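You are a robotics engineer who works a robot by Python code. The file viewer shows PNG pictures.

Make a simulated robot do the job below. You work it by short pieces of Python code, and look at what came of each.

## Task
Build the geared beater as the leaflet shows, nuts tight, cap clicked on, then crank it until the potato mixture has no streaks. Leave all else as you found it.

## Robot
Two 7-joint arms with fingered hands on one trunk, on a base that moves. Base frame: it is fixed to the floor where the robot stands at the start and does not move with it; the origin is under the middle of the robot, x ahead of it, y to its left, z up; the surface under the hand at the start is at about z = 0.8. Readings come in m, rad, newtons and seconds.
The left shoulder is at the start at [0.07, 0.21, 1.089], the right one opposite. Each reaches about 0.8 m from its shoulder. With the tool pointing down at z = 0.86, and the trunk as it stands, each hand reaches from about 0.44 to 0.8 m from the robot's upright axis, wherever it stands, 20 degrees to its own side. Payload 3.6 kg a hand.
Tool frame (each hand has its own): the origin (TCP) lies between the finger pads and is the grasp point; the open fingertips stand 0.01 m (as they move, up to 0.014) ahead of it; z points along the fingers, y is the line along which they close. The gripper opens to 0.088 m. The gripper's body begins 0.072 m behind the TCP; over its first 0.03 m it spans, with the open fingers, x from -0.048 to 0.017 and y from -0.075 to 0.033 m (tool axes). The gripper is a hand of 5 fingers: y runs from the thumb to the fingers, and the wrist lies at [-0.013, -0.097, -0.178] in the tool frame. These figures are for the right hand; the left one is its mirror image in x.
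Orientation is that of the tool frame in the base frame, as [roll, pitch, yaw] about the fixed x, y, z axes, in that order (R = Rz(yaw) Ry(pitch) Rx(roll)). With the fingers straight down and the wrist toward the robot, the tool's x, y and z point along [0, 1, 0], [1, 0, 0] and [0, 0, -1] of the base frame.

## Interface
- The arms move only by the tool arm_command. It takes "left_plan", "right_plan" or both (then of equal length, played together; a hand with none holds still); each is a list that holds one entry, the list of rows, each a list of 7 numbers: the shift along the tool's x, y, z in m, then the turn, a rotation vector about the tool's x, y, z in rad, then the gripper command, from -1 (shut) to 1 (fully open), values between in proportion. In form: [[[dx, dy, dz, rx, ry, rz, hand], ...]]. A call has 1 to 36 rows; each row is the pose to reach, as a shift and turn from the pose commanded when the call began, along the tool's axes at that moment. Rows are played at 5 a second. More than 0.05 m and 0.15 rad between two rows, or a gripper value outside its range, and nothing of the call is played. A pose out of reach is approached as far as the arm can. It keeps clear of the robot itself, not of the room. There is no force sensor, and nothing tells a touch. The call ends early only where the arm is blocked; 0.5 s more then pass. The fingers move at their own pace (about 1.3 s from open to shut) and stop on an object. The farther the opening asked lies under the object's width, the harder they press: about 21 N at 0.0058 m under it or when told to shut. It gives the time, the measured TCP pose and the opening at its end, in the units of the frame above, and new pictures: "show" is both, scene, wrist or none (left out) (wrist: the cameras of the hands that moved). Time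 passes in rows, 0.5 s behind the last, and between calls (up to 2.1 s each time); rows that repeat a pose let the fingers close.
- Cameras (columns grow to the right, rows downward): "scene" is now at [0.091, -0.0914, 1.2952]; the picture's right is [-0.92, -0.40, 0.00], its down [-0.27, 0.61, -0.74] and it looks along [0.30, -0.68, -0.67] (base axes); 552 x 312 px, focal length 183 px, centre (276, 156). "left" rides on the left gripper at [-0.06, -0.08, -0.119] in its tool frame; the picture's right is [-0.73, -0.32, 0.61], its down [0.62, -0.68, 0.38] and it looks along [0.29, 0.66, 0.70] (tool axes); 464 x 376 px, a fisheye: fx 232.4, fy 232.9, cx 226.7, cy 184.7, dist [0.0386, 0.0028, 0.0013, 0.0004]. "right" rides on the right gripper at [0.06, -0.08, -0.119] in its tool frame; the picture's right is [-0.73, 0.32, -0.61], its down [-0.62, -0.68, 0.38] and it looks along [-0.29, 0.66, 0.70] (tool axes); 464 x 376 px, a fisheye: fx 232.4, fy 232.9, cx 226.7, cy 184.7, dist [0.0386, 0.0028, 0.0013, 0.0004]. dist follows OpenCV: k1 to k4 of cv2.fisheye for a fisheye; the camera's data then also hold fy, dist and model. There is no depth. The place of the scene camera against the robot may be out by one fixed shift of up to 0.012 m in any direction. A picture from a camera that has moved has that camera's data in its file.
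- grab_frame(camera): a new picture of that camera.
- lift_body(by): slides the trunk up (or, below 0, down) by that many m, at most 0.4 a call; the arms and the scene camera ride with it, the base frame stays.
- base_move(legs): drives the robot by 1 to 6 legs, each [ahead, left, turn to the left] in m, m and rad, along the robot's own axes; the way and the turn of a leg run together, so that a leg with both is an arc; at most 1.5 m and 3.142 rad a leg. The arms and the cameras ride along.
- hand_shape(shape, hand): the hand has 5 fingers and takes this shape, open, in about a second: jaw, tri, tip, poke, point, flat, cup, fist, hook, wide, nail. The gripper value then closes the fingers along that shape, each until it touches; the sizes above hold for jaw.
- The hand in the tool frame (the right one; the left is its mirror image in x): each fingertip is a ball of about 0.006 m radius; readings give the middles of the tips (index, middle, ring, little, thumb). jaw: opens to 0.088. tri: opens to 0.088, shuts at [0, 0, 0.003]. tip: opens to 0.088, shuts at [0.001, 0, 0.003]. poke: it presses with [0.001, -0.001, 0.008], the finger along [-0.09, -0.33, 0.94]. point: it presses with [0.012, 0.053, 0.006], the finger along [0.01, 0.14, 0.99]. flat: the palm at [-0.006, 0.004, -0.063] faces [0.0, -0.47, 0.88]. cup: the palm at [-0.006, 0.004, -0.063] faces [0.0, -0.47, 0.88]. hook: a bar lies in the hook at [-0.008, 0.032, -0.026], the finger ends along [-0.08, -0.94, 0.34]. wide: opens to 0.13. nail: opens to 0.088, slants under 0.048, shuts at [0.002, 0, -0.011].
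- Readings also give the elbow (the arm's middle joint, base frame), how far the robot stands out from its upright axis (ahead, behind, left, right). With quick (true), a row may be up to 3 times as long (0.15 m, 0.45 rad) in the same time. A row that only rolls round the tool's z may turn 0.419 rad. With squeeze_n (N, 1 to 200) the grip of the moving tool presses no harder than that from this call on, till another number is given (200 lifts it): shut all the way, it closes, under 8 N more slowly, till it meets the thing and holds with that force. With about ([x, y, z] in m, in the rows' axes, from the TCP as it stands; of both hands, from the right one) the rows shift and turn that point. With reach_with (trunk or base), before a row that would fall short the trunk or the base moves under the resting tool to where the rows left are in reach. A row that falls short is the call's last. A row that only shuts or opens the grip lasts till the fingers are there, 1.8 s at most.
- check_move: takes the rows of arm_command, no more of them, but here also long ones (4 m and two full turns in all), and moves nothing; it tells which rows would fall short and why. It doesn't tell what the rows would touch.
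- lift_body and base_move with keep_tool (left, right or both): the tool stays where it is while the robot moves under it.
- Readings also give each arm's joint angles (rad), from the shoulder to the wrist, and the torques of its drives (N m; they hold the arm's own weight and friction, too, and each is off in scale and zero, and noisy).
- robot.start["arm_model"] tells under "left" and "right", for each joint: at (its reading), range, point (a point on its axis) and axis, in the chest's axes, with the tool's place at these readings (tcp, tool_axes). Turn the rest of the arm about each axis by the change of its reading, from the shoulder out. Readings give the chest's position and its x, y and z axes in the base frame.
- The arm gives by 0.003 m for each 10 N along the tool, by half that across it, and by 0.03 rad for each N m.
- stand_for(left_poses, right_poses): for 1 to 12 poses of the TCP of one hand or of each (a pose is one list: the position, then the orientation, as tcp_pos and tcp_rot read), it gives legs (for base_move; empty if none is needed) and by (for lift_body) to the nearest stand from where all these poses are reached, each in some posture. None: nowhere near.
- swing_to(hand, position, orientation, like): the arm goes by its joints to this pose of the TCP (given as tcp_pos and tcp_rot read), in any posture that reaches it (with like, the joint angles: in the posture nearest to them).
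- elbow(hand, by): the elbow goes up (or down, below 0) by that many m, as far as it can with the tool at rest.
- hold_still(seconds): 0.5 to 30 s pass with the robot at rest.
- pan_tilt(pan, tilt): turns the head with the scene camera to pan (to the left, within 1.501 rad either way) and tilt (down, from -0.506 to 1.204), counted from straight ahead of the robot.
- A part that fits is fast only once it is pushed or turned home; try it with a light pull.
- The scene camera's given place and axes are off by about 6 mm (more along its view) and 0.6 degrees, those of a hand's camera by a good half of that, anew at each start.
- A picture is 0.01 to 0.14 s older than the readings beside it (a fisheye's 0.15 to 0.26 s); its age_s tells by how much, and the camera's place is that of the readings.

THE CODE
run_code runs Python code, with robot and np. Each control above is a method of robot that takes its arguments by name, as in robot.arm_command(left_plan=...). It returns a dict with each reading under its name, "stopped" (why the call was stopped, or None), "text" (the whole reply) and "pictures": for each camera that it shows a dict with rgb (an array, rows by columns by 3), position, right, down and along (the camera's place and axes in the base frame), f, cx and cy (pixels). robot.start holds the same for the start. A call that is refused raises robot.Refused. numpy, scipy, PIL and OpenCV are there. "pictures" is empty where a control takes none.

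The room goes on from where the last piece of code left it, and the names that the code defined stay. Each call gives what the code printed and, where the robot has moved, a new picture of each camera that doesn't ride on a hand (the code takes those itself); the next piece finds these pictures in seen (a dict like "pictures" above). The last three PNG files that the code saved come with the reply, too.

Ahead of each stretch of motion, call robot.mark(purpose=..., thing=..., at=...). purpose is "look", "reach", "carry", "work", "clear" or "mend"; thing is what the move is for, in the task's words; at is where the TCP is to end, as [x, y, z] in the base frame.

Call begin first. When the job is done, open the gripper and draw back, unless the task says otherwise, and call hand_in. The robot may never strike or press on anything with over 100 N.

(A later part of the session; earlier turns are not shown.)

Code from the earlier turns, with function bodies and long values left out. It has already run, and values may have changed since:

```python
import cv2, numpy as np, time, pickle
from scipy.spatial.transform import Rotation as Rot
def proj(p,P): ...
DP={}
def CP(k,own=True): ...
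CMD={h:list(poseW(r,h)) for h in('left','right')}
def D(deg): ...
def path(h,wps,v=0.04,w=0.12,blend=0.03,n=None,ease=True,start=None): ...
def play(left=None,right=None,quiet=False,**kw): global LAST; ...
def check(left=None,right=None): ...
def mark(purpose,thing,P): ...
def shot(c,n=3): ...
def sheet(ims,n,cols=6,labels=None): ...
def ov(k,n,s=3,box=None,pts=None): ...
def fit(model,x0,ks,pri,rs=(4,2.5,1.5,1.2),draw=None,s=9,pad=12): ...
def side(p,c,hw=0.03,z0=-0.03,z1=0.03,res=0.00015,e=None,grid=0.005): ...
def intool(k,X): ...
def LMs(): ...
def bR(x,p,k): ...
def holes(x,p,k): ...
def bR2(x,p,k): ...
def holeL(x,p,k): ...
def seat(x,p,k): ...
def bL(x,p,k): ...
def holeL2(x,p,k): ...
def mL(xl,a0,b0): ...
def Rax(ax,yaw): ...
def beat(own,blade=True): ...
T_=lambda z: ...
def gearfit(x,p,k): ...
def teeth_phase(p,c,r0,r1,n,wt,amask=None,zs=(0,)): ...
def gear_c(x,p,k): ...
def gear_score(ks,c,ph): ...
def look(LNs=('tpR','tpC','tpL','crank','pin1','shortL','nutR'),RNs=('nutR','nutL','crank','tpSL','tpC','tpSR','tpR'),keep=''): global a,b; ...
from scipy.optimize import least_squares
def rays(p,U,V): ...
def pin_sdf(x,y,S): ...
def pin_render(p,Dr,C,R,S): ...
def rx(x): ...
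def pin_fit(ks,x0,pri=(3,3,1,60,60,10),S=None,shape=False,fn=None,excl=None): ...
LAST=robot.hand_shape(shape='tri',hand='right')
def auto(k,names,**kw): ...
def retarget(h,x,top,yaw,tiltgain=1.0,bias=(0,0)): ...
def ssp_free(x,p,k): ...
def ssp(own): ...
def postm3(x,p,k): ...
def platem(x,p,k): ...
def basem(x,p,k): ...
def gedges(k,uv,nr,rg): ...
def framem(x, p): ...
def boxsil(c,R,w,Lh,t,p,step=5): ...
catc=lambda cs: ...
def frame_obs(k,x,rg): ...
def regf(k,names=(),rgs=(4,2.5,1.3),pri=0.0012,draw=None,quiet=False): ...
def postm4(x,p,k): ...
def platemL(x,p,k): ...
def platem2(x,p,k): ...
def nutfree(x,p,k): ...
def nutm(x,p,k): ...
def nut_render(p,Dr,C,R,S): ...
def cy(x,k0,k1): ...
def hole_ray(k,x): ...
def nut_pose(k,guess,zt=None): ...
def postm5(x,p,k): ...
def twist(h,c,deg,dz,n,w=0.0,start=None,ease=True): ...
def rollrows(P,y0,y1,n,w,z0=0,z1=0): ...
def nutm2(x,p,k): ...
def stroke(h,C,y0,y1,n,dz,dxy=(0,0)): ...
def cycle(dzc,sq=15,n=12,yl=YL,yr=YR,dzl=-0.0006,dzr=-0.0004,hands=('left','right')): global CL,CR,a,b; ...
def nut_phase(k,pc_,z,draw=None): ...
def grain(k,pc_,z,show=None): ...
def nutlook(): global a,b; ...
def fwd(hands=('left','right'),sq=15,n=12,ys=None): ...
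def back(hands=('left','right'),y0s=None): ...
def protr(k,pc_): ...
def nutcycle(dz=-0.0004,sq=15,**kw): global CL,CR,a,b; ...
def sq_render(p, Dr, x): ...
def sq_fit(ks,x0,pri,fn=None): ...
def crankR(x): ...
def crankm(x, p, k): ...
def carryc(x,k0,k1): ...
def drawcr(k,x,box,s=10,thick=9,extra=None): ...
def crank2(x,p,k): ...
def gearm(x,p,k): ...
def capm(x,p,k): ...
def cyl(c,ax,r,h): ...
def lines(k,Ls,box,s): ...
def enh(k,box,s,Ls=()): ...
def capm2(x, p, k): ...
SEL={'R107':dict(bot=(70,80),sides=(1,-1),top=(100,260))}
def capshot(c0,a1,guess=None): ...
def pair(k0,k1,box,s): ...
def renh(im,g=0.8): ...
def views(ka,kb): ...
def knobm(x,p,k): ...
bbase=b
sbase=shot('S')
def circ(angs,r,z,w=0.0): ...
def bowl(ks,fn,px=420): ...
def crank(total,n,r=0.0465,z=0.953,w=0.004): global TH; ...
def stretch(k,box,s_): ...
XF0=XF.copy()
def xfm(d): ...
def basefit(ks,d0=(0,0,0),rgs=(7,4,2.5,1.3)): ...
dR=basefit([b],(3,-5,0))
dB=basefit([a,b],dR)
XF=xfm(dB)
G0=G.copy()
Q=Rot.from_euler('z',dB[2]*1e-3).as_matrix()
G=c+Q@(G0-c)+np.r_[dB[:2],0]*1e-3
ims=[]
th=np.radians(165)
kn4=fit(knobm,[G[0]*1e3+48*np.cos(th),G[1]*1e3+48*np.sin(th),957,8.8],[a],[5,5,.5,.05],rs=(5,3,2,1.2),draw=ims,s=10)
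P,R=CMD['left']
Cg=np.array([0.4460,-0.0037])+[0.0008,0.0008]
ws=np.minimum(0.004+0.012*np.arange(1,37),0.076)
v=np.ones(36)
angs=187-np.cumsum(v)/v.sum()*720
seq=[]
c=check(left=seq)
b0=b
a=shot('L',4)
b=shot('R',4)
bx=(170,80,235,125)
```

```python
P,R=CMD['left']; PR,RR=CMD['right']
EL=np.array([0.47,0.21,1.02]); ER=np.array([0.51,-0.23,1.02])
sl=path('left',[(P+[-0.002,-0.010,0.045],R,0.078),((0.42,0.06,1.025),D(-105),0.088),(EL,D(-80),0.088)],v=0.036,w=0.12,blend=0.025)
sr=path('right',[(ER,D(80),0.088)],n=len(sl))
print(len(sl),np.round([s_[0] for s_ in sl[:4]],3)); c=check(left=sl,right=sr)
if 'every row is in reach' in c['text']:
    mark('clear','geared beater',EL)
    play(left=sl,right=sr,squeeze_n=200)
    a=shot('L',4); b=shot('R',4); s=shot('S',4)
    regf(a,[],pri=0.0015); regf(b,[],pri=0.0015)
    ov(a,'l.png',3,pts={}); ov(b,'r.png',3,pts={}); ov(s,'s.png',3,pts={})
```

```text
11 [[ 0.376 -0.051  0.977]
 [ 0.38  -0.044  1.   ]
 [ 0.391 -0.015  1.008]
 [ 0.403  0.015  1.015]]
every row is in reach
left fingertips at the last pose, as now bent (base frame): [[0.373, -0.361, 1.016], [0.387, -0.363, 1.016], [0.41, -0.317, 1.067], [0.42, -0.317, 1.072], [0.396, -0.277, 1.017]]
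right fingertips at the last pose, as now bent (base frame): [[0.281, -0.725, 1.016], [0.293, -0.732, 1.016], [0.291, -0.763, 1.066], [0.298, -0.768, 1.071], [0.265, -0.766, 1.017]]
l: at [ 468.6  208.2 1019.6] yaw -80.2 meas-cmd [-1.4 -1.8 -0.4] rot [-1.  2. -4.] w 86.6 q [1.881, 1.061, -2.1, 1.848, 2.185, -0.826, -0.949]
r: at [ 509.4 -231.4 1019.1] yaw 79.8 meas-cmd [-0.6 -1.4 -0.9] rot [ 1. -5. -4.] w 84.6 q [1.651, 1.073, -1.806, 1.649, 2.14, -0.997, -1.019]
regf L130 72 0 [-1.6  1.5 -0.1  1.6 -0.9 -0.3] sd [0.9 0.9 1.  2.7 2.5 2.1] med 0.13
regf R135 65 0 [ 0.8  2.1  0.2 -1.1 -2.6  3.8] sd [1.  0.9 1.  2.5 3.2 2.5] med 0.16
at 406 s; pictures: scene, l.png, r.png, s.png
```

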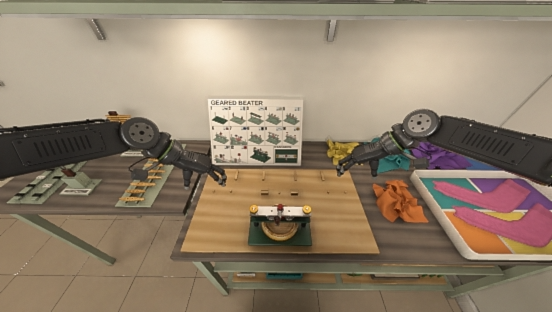

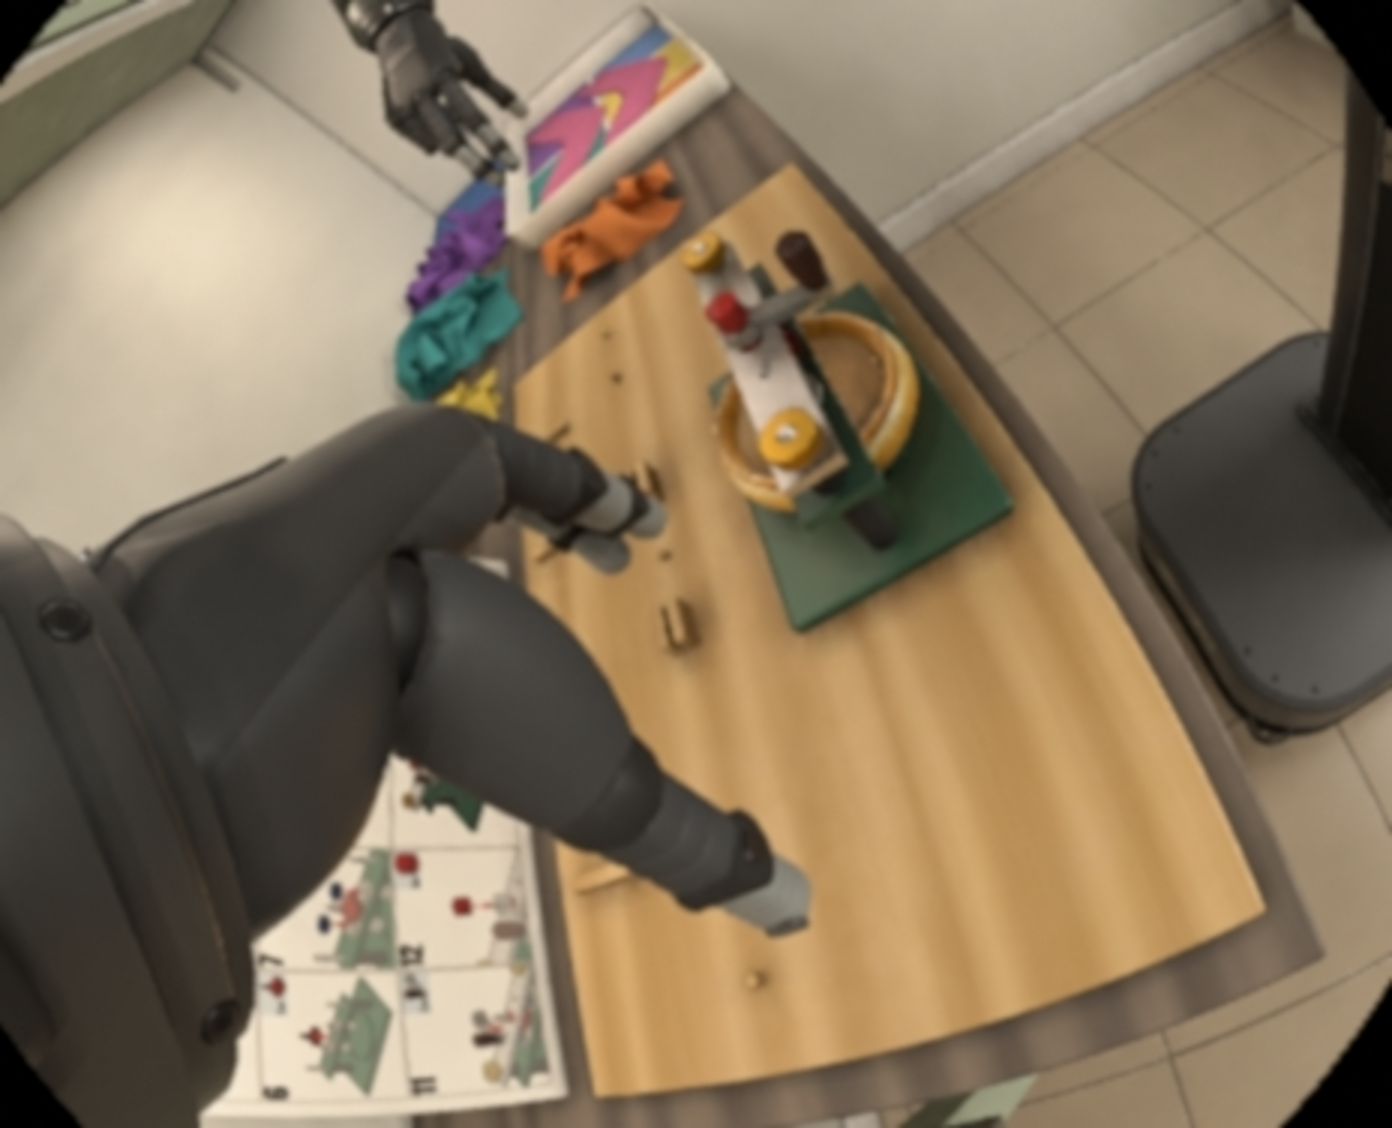

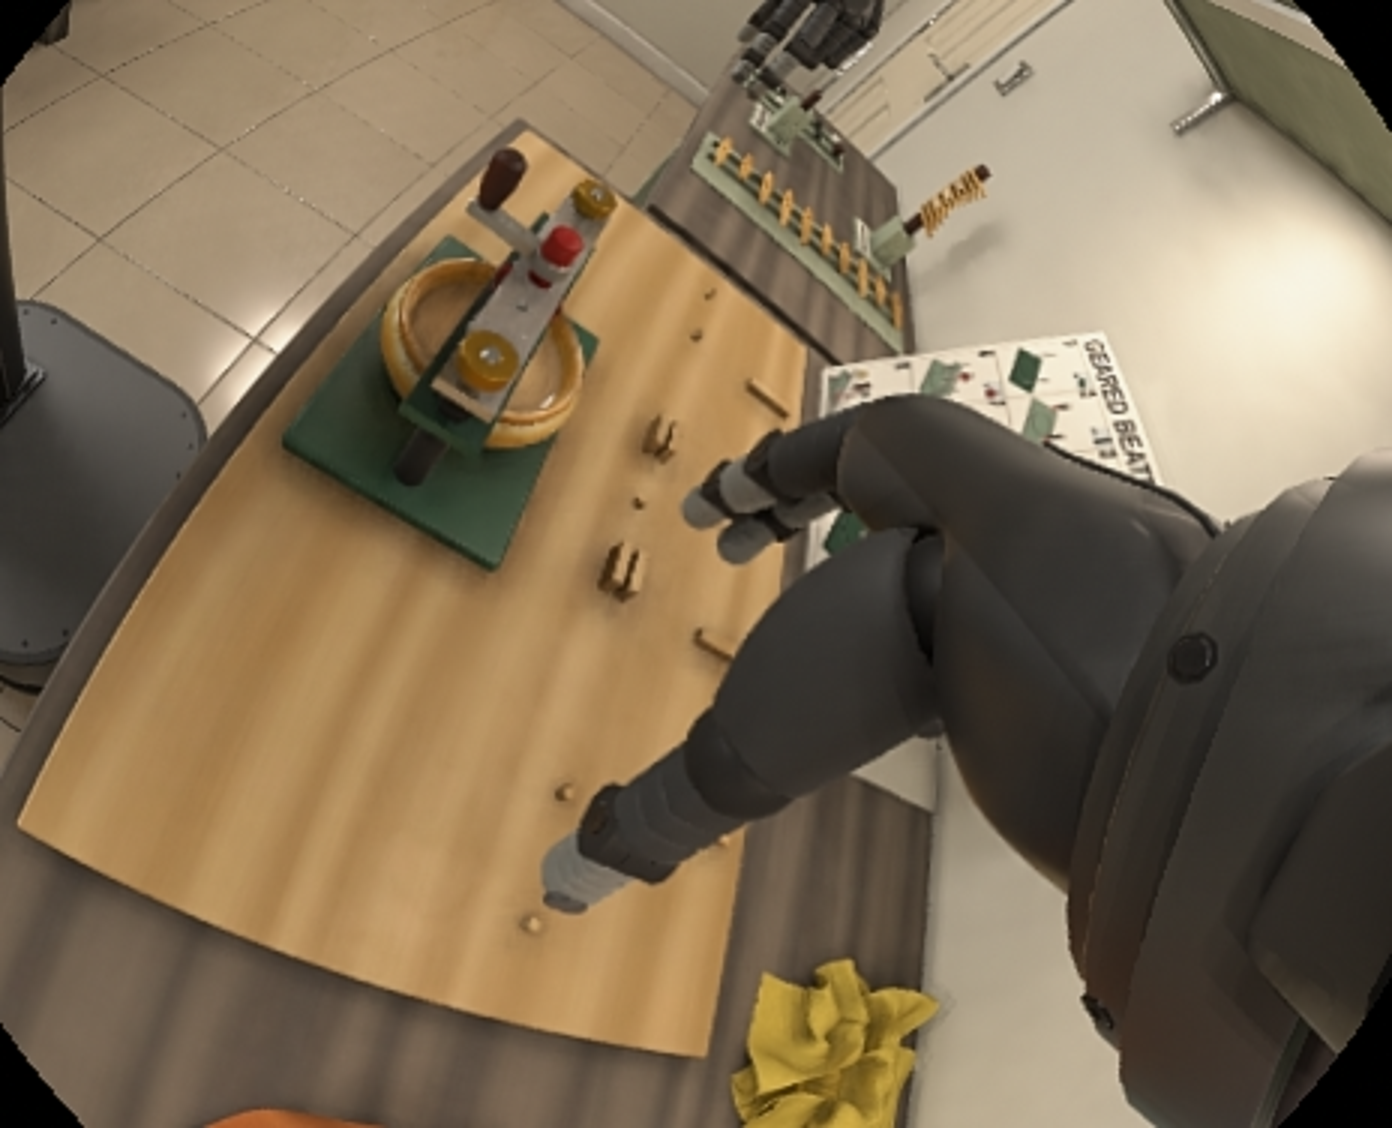

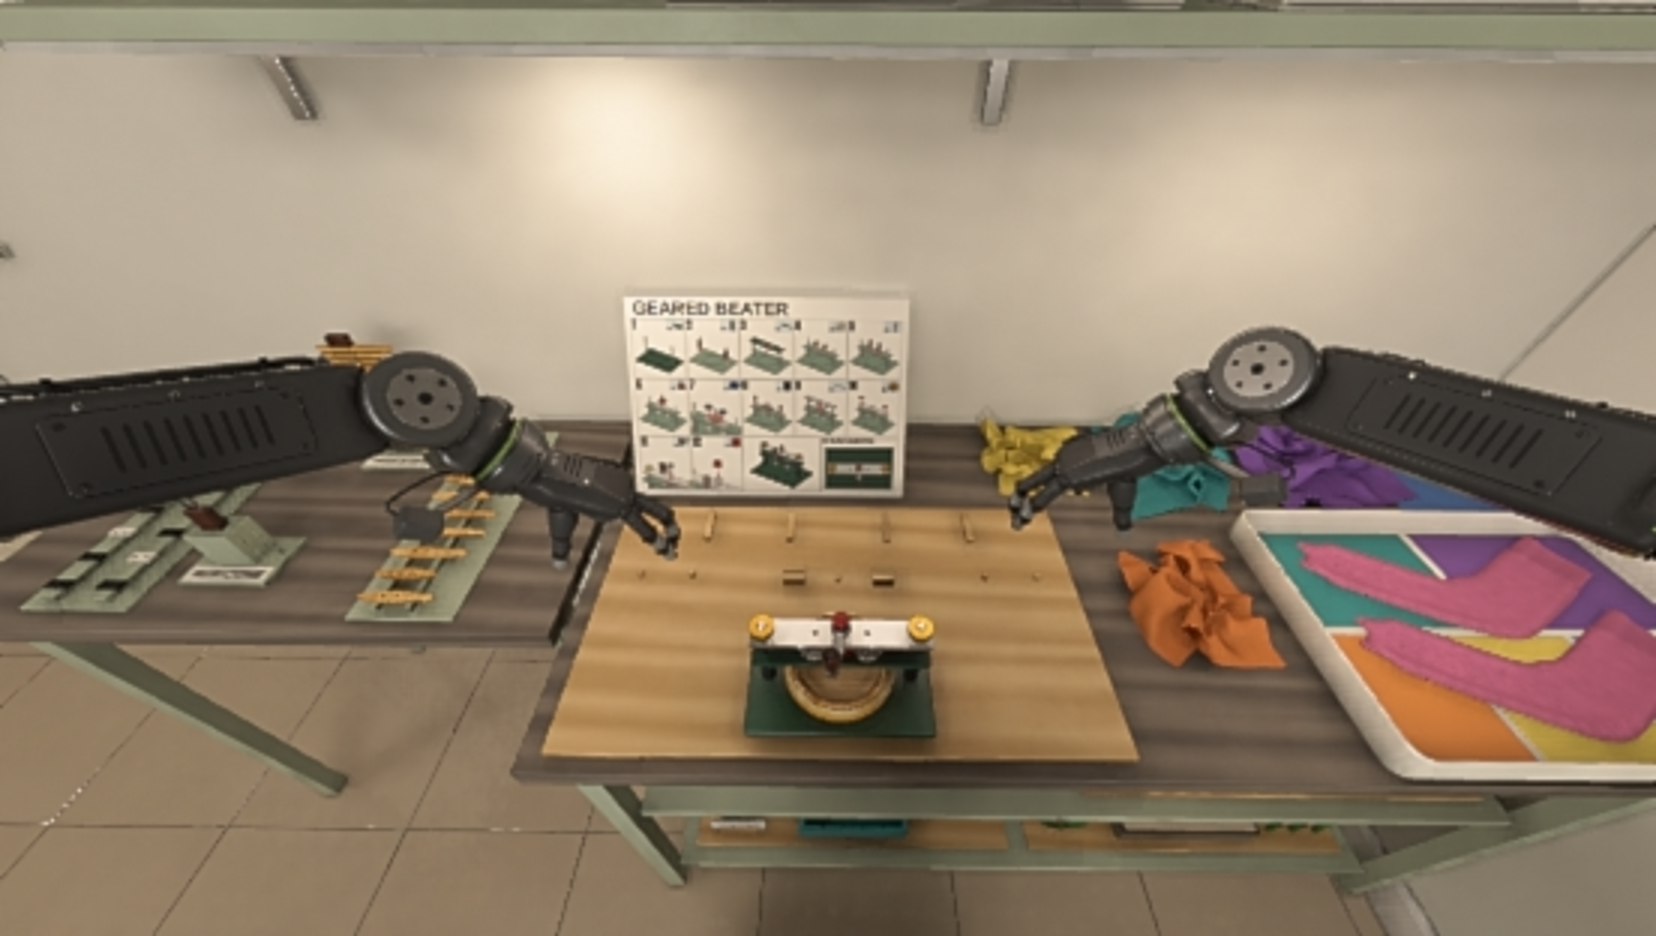

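```python
SEL[a]=dict(bot=(-60,60),sides=(1,-1),top=(100,260)); SEL[b]=dict(bot=(-60,60),sides=(1,-1),top=(100,260))
xh3=fit(capm2,[G[0]*1e3-1,G[1]*1e3,935,0,0,9.08,11.45,4.25],[a,b],[3,3,3,30,30,.1,.1,.1],rs=(3,2,1.5,1.2))
sheet([ov(b,None,8,box=(110,40,220,170),pts={}),ov(a,None,8,box=(215,65,325,195),pts={})],'f.png',2)
sheet([ov(s,None,9,box=(235,190,325,260),pts={}),ov(sbase,None,9,box=(235,190,325,260),pts={})],'g.png',2)
sheet(pair(sbase,s,(160,80,400,270),4)[2:],'h.png',1)
```

```text
x [445.77  -2.7  934.09  -6.17  -3.69   9.03  11.46   4.26] sd [ 0.2   0.29  0.16 27.21 25.49  0.07  0.1   0.1 ] med 0.19 n 106/111
at 406 s; pictures: f.png, g.png, h.png
```

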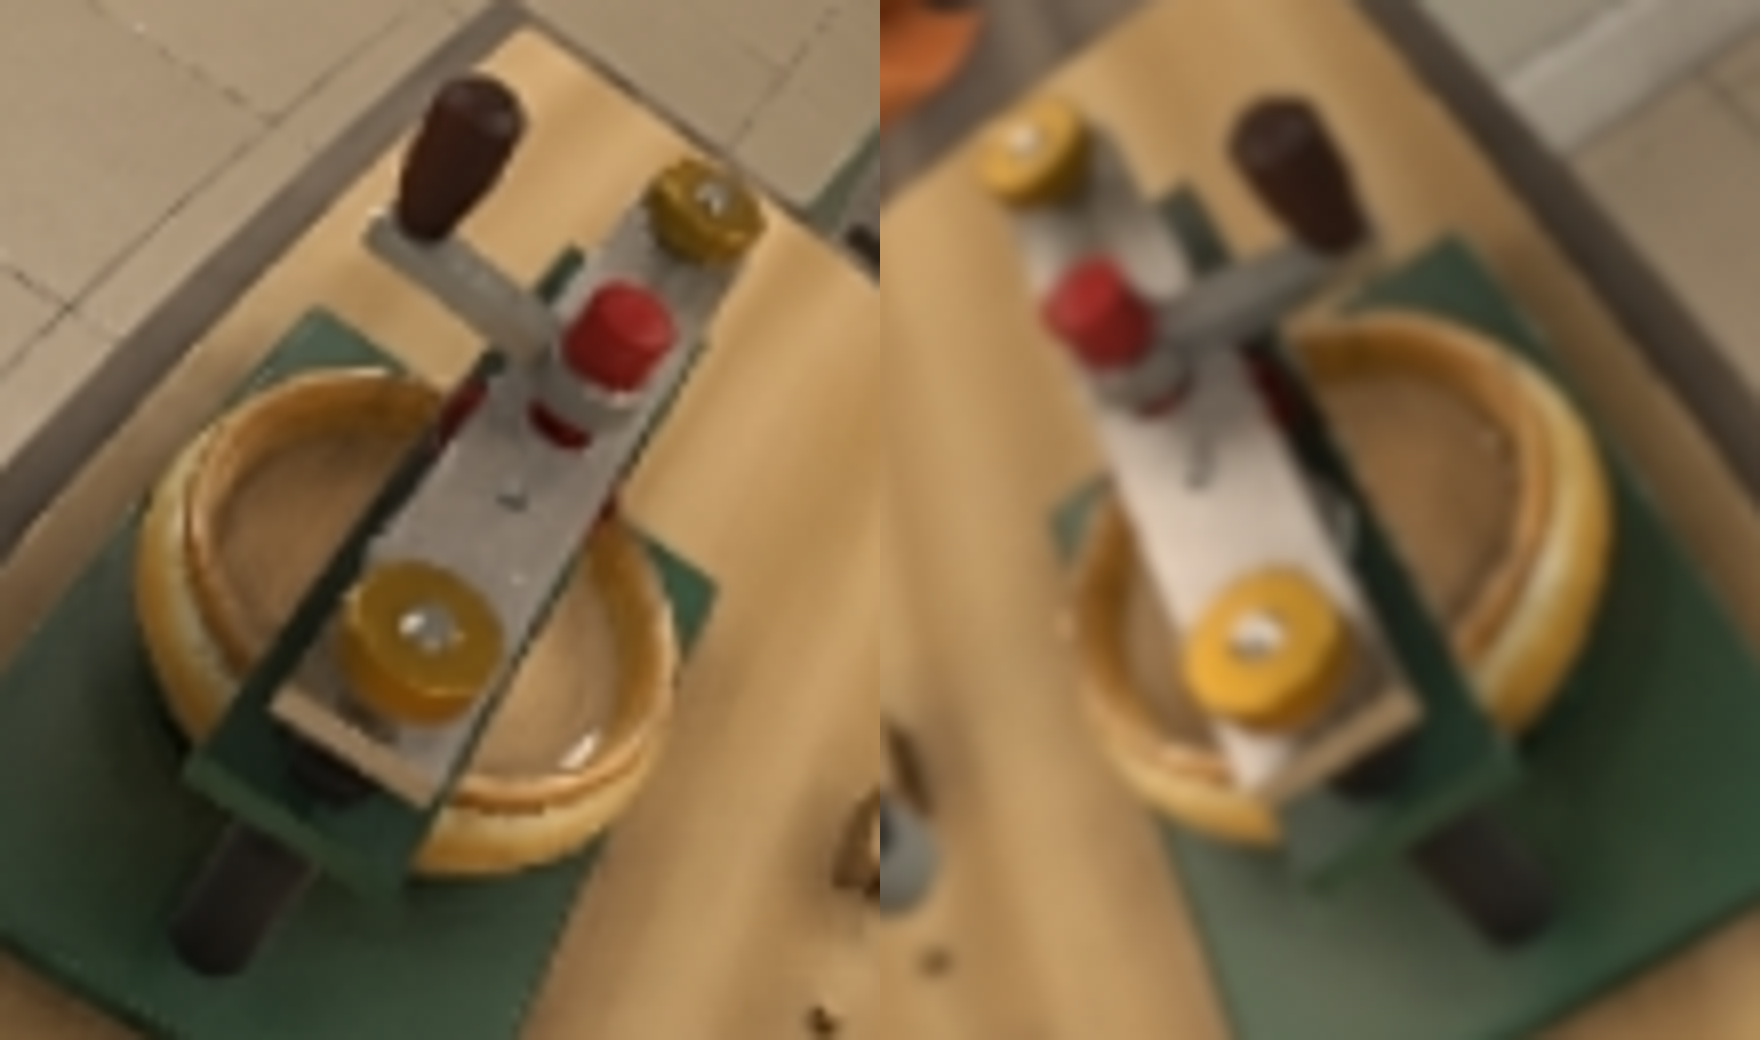

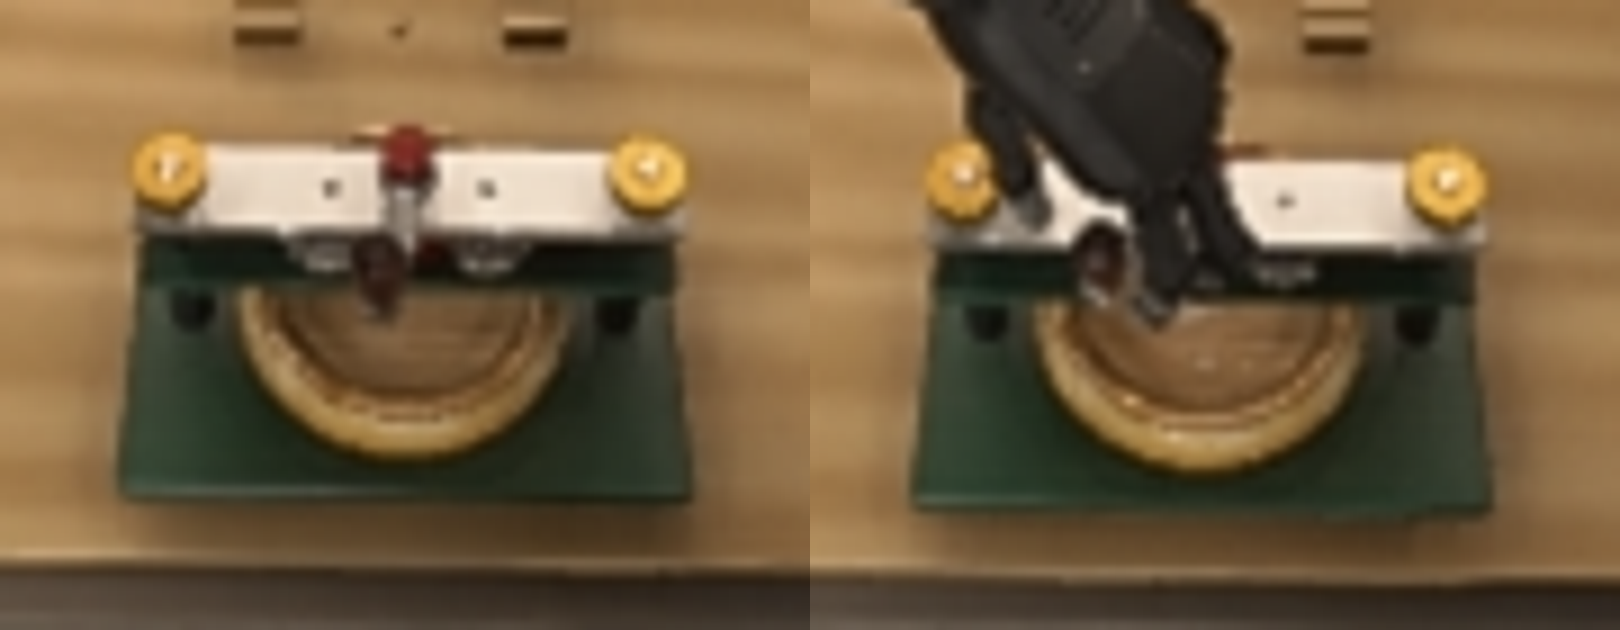

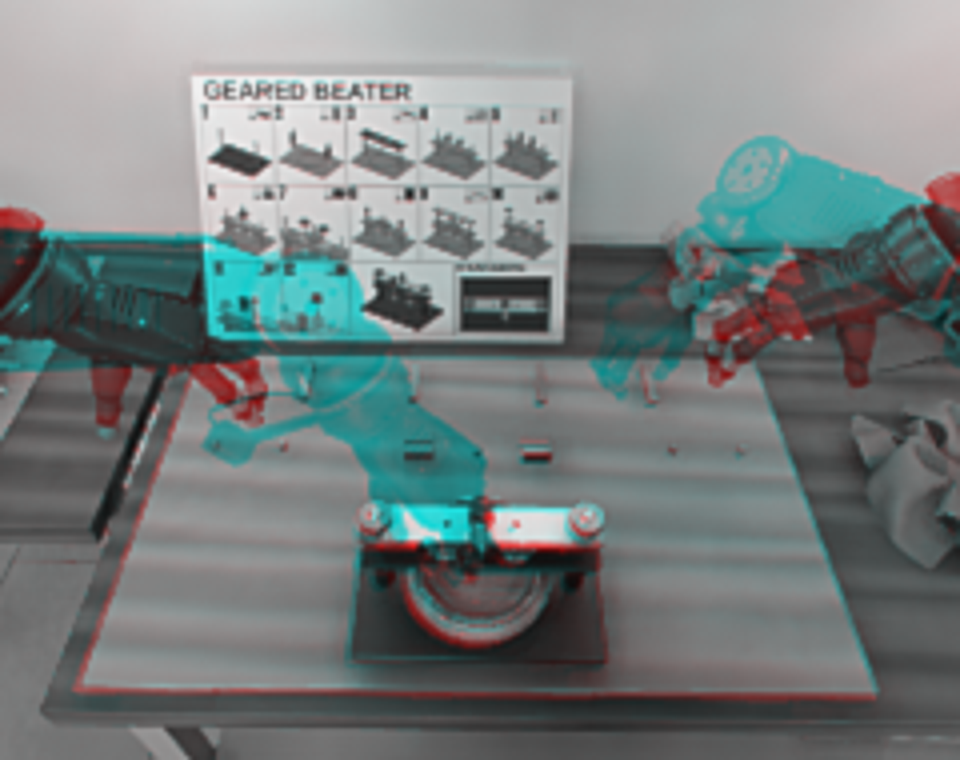

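Request:
hand_in()

```text
Handed in.
```

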